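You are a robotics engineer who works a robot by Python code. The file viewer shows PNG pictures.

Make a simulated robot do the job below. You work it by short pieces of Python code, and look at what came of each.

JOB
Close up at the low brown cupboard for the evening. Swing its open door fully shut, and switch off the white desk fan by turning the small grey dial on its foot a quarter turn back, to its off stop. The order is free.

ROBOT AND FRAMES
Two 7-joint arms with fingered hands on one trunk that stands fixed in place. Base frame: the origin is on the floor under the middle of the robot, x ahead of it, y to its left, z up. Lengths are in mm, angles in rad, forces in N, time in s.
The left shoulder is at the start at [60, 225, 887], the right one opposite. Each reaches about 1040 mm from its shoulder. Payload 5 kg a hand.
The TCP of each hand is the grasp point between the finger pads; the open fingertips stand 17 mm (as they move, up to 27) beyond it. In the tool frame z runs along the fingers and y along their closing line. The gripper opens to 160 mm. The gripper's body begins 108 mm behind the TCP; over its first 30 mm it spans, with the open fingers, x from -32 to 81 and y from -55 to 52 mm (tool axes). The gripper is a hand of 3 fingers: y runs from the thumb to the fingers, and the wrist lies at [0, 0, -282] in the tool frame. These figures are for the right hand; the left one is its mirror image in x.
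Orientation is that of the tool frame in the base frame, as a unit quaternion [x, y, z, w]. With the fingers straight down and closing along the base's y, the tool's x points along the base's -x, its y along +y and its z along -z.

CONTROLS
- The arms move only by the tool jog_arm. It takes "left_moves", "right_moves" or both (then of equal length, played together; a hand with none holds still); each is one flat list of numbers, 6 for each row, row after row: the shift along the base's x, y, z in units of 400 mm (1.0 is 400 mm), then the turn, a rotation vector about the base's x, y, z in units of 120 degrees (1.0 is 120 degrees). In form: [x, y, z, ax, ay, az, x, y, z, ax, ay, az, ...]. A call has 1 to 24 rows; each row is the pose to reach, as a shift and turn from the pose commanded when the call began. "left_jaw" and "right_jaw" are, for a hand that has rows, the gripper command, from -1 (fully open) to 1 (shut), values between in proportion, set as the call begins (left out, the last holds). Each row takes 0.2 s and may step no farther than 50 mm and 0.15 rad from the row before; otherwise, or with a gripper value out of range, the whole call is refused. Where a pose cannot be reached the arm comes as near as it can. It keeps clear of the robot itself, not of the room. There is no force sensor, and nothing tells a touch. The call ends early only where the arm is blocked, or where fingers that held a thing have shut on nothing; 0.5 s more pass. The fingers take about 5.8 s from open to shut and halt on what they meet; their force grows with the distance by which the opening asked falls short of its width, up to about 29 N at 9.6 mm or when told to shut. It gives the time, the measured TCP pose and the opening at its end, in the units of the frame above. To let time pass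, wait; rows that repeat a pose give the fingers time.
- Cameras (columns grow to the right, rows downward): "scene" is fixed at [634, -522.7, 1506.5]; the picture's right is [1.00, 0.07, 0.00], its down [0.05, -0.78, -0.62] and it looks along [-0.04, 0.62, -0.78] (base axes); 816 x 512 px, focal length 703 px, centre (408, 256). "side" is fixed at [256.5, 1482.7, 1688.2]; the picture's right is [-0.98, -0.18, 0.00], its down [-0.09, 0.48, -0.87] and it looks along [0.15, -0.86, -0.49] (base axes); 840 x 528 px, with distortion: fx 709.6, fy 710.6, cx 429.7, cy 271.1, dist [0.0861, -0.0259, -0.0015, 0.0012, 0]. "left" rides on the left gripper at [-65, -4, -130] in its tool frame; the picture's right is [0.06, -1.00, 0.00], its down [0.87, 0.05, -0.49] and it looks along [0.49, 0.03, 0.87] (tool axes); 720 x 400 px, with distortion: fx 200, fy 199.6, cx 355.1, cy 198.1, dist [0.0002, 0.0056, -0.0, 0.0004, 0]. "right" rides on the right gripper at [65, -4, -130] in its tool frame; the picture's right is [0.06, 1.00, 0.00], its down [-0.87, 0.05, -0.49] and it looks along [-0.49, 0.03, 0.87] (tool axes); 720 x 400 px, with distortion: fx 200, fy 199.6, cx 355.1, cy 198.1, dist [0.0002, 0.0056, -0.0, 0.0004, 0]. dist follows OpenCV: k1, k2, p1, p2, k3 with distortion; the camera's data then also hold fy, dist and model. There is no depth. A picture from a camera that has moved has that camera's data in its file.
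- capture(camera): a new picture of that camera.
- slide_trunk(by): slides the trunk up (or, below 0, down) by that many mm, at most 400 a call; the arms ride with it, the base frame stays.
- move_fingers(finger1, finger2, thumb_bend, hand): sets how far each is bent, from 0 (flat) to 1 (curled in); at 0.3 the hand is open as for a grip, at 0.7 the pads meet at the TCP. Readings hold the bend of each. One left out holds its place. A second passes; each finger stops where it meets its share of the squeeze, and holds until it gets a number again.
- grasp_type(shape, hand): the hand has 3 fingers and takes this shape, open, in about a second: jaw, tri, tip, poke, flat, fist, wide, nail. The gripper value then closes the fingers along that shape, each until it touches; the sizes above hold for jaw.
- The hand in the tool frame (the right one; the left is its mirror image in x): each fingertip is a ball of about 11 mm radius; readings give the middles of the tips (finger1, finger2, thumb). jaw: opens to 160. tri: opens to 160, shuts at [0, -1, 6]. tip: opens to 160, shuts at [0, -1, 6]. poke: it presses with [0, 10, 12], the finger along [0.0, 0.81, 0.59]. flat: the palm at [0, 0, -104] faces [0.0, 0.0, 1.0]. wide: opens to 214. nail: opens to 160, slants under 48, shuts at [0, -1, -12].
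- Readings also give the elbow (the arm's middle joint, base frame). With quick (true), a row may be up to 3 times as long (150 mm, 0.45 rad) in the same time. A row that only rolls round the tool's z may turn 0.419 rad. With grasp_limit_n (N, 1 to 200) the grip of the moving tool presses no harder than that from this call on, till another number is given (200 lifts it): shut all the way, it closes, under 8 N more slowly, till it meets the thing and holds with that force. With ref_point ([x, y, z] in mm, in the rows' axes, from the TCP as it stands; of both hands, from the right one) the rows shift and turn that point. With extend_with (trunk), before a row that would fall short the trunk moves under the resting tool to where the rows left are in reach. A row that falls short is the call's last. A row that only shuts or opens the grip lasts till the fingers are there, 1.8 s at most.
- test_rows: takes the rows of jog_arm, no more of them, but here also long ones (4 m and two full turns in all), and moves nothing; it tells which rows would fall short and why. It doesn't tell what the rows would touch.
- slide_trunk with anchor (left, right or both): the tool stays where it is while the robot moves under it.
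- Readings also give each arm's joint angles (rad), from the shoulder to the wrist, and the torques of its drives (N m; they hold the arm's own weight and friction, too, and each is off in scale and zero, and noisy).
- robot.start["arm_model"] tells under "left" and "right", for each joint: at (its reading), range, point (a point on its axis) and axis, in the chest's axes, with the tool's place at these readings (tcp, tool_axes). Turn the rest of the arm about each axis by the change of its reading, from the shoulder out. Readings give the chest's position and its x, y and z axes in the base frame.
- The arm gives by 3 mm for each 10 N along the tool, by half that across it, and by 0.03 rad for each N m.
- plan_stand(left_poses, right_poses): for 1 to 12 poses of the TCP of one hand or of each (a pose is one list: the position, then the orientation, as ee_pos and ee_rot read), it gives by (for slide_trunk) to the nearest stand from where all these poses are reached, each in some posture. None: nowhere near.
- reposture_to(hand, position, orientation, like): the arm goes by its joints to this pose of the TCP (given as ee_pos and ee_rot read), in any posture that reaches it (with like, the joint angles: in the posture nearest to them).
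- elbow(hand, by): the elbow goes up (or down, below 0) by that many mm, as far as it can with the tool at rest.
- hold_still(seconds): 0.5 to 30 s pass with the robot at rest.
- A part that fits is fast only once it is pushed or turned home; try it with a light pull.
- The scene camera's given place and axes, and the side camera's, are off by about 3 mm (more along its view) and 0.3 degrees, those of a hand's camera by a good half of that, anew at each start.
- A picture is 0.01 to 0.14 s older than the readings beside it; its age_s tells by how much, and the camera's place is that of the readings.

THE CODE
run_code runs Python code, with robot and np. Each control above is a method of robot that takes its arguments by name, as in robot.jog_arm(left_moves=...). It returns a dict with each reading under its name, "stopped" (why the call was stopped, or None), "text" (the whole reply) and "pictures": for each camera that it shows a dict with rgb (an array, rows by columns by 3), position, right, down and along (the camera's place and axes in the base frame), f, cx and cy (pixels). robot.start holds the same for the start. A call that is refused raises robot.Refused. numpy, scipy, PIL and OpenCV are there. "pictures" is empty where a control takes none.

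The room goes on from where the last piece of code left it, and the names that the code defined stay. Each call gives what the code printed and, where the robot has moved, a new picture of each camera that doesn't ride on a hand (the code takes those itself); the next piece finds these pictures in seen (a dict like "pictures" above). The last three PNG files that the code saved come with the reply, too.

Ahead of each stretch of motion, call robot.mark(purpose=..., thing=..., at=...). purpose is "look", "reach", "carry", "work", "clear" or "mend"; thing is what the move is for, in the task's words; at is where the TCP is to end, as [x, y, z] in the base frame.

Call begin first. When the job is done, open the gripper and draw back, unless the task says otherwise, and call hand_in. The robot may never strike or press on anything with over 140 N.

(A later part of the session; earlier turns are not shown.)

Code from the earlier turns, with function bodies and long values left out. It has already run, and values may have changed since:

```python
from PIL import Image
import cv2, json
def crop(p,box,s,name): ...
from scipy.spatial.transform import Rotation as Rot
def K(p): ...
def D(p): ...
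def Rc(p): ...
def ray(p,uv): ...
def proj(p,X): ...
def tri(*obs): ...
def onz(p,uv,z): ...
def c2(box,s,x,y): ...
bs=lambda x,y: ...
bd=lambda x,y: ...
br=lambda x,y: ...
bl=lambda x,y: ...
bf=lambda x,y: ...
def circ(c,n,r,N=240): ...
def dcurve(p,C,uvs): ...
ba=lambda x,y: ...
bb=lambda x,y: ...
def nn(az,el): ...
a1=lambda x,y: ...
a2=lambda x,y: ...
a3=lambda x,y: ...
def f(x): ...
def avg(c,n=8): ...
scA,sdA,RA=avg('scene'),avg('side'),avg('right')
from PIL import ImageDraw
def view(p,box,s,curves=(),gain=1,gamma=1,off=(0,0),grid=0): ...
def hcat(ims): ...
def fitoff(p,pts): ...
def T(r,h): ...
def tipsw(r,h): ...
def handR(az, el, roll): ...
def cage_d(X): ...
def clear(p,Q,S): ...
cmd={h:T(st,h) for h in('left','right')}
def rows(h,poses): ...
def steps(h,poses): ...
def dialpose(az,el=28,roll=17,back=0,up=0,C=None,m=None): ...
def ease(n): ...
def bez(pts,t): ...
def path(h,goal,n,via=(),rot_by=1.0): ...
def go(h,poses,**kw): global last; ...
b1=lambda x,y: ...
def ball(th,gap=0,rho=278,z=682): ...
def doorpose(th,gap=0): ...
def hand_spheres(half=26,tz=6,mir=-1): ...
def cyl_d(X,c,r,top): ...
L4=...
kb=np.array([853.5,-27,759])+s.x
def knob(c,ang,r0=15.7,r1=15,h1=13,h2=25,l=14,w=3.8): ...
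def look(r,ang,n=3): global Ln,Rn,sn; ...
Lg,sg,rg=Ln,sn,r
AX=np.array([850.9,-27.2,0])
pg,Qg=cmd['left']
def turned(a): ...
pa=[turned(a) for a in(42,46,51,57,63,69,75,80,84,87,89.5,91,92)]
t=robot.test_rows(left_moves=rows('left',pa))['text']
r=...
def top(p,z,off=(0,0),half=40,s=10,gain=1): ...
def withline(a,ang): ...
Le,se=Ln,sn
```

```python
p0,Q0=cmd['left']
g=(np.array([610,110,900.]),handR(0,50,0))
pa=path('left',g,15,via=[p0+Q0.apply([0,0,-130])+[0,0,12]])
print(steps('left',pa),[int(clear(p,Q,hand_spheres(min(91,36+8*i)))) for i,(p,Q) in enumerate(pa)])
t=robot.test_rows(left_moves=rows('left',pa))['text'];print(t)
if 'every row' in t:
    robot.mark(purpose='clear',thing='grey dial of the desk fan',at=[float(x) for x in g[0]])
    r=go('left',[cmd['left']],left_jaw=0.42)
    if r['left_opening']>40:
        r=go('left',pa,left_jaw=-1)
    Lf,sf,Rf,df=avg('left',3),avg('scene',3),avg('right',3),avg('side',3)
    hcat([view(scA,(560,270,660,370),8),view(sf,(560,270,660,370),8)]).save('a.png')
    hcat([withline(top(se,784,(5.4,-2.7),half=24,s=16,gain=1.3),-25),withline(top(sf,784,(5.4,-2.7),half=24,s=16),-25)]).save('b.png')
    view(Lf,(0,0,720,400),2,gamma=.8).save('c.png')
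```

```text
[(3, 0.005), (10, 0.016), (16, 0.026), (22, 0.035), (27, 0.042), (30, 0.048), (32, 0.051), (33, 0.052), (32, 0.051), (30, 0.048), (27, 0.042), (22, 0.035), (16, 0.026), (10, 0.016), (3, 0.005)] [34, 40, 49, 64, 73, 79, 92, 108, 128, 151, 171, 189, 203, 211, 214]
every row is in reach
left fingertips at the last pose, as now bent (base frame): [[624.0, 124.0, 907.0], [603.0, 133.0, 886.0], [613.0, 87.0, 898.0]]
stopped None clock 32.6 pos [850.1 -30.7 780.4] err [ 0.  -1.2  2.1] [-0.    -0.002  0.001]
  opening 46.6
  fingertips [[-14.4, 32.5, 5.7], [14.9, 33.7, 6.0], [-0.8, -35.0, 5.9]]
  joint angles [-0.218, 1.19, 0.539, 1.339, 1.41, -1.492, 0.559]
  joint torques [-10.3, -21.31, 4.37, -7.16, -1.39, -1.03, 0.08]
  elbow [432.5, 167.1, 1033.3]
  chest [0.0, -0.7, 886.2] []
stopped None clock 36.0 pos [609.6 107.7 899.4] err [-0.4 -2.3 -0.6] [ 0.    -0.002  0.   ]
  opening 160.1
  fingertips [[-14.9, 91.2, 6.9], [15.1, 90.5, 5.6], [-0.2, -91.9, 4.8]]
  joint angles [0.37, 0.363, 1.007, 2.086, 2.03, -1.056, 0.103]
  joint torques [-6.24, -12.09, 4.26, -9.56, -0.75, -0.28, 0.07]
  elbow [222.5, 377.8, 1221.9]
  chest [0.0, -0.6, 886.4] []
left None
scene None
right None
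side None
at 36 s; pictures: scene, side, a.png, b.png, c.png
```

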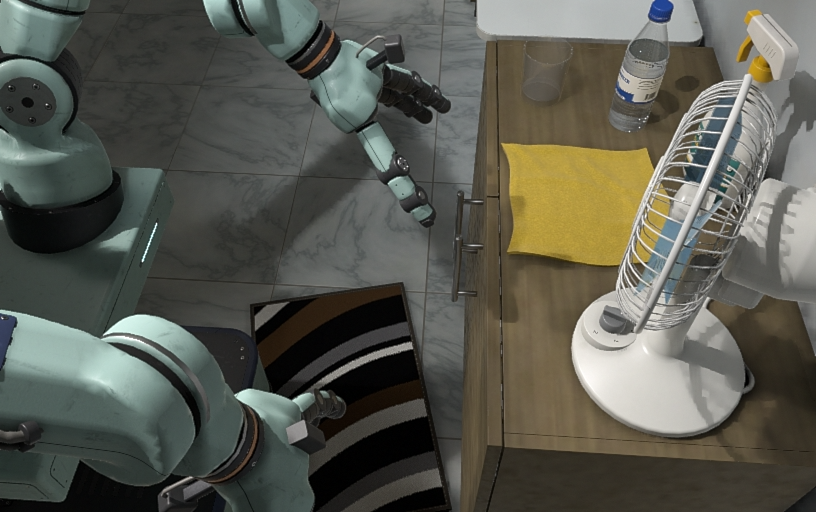

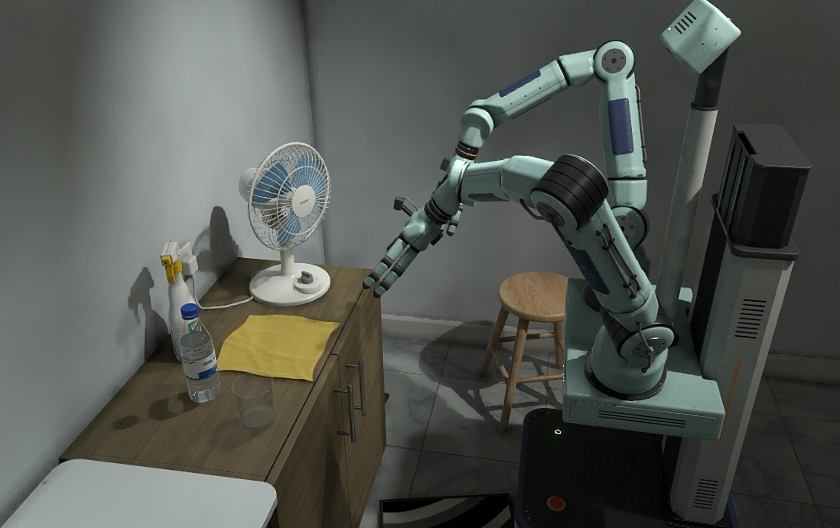

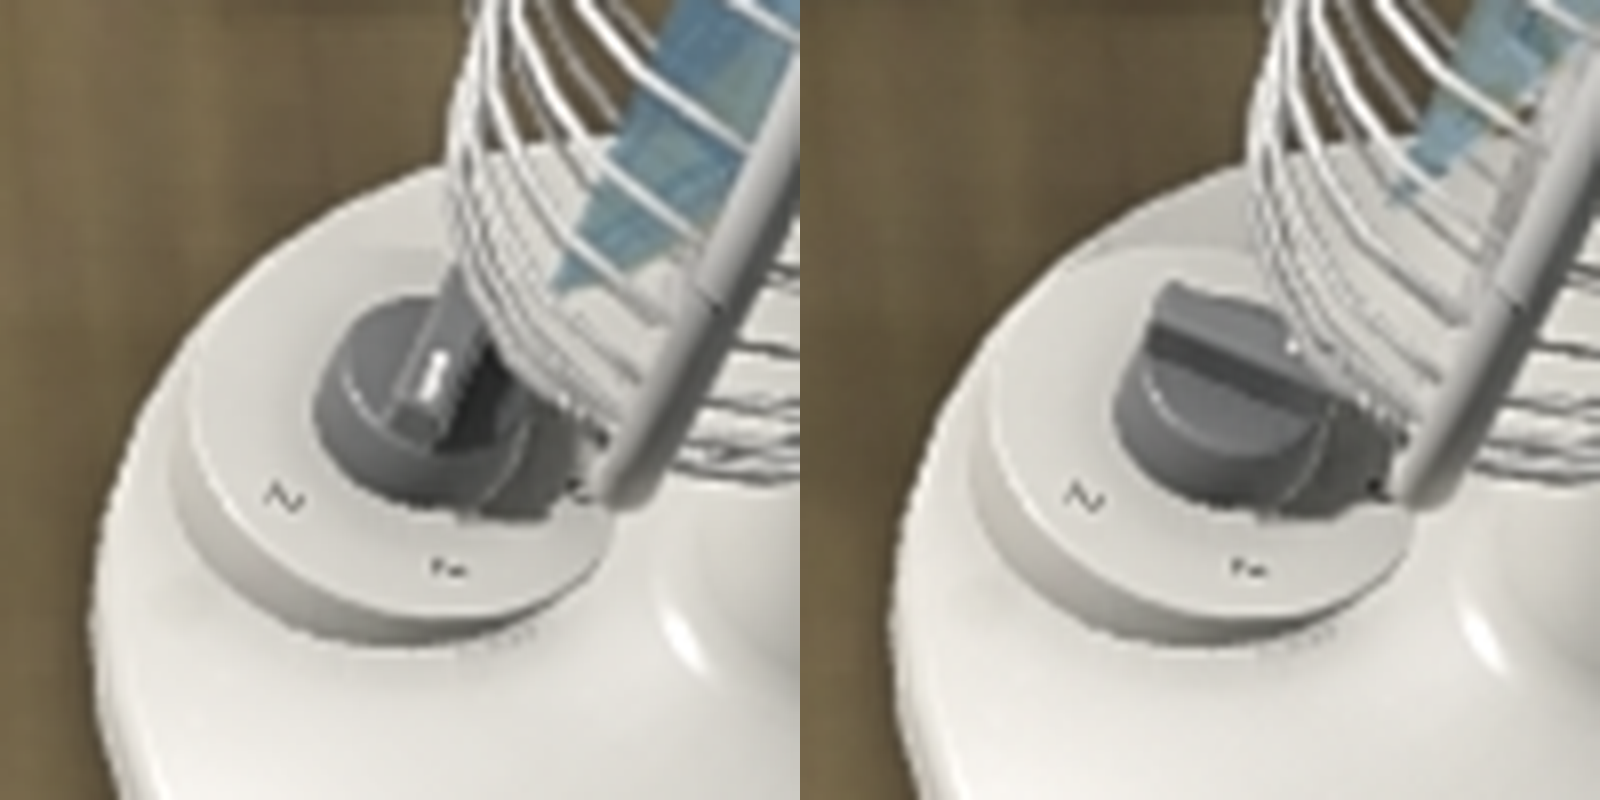

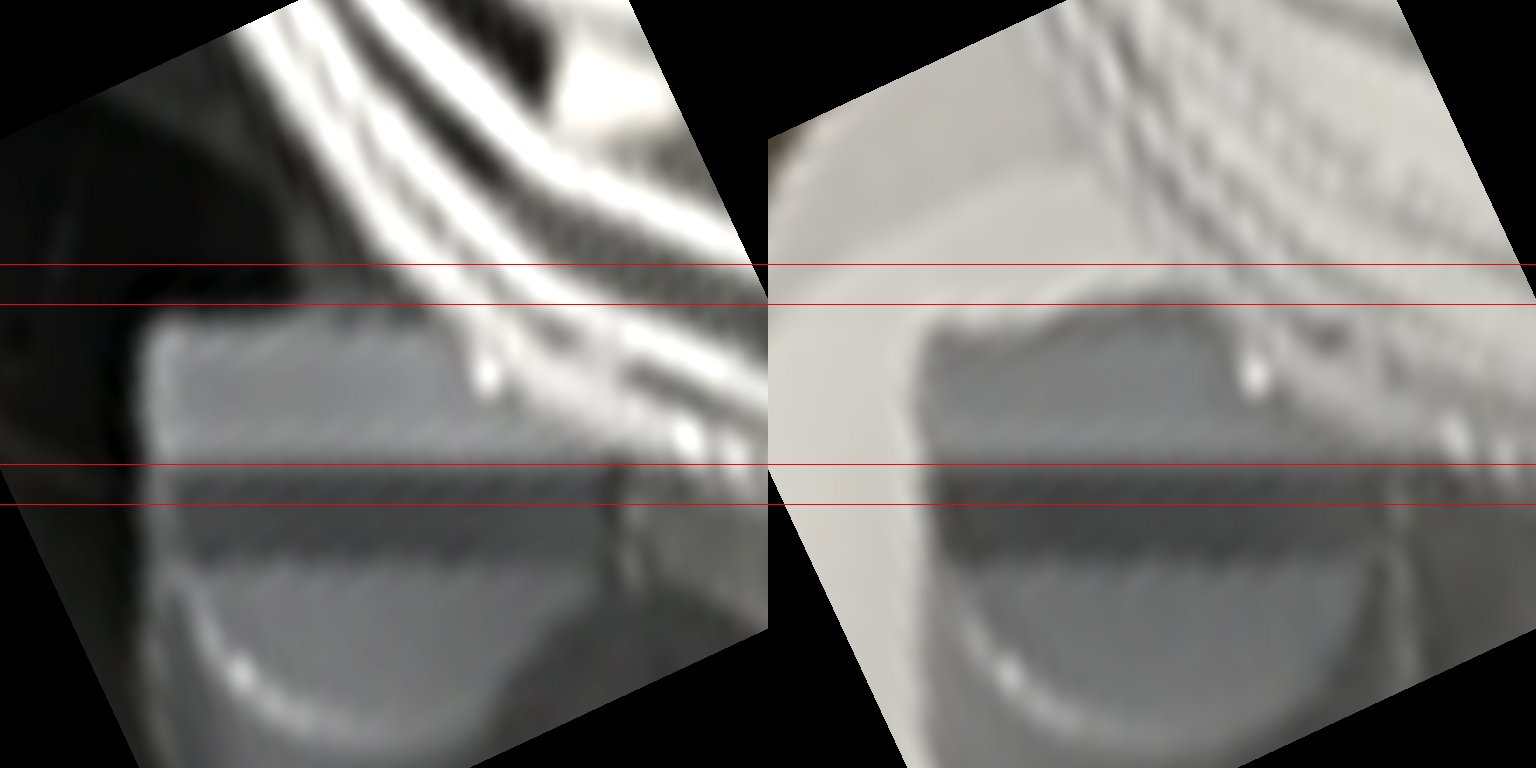

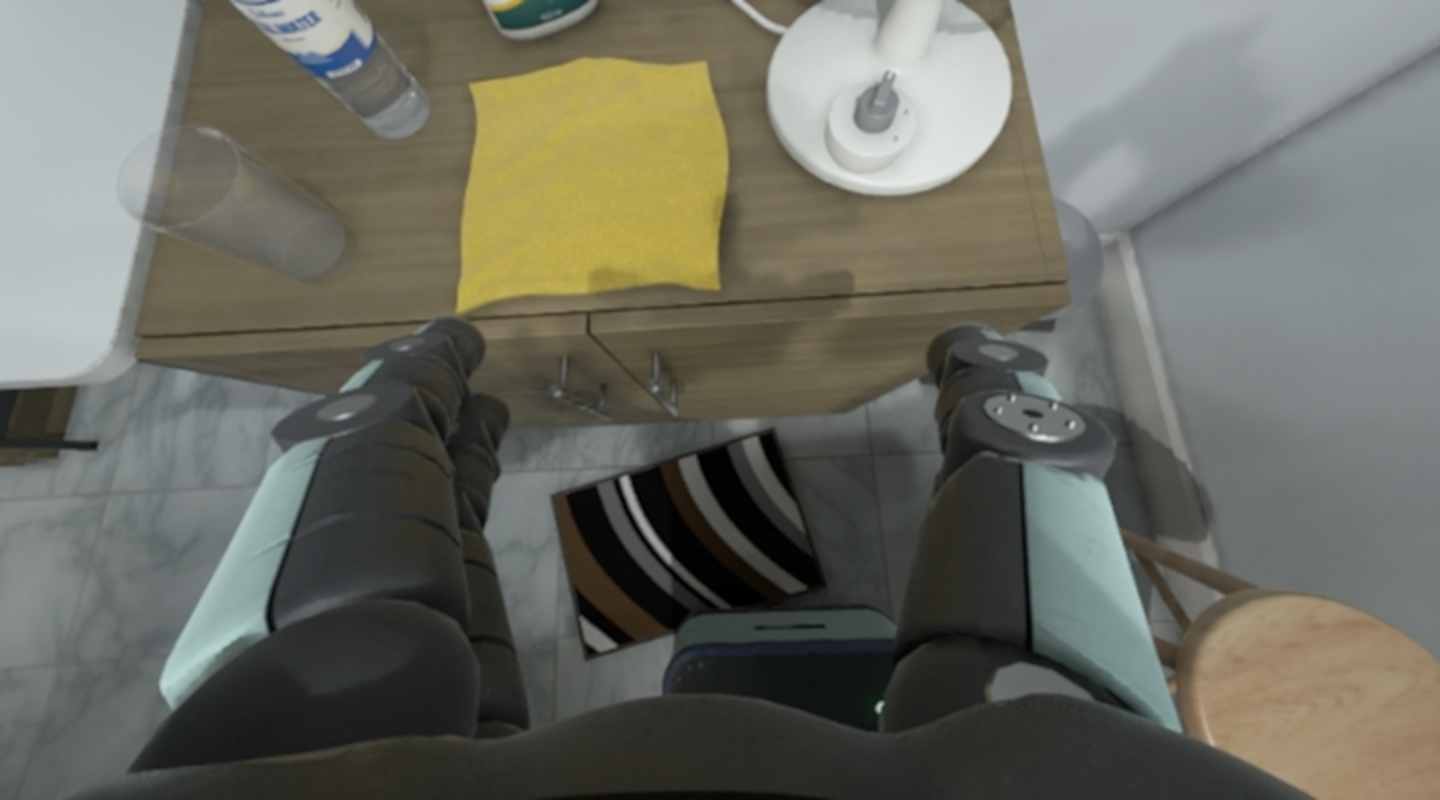

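```python
ims=[view(df,(235,135,340,255),4)]
for dt in(0.7,1.3,2.1):
    r=robot.hold_still(seconds=dt);print(r['clock'])
    ims.append(view(robot.capture(camera='side')['pictures']['side'],(235,135,340,255),4))
hcat(ims).save('a.png')
```

```text
36.7
38.0
40.1
at 40 s; pictures: scene, side, a.png
```

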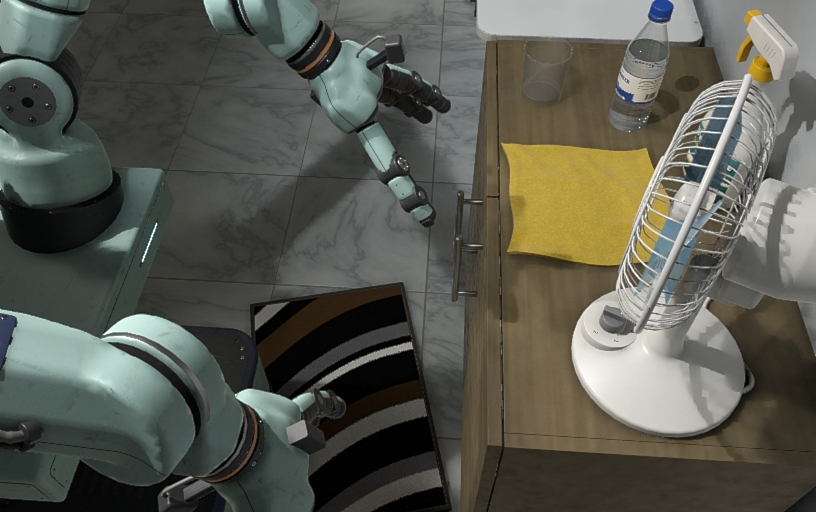

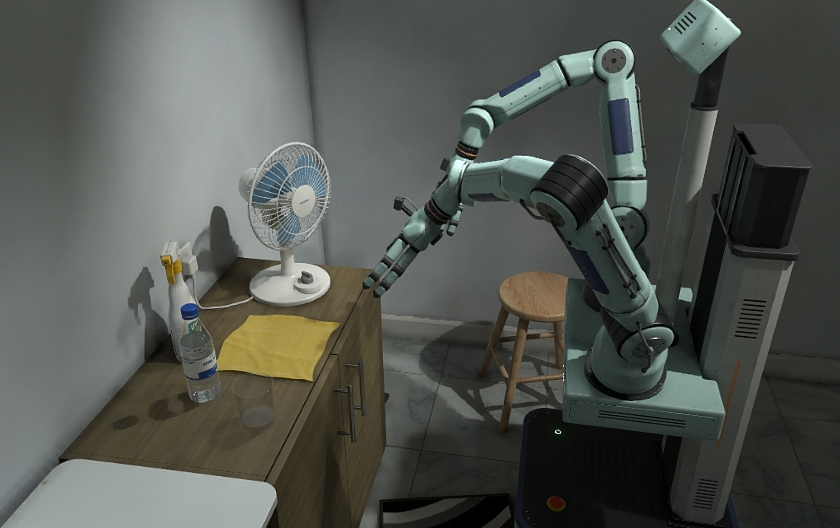

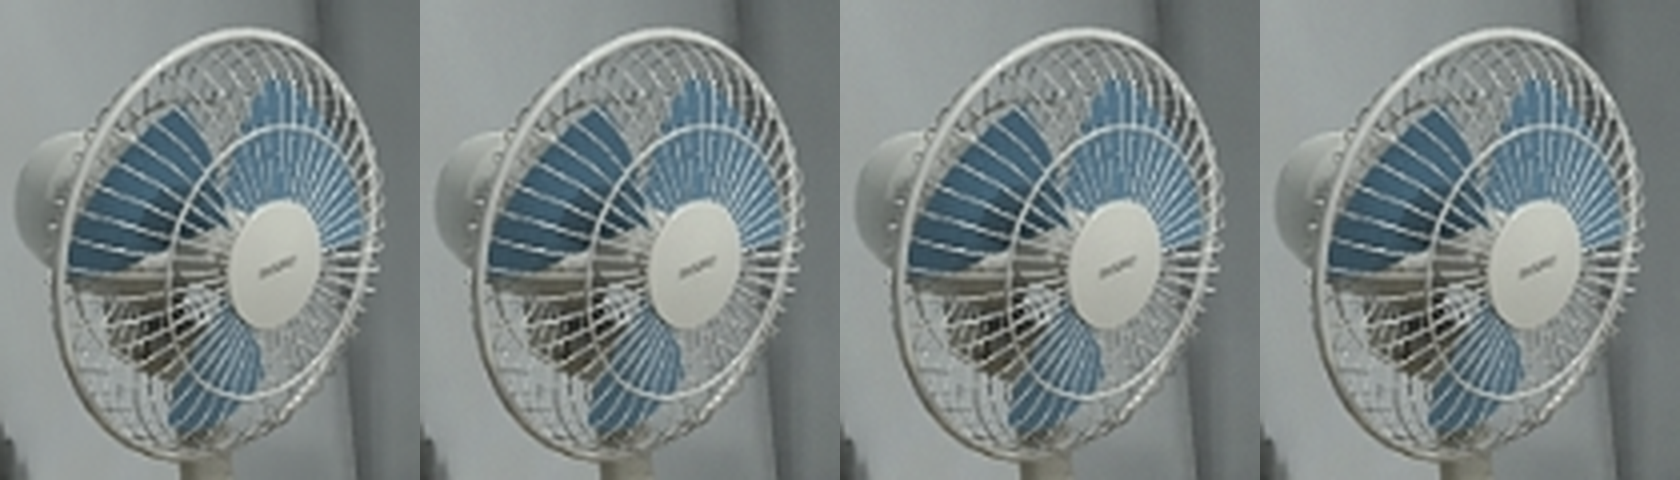

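Request:
hand_in()

```text
Handed in.
```

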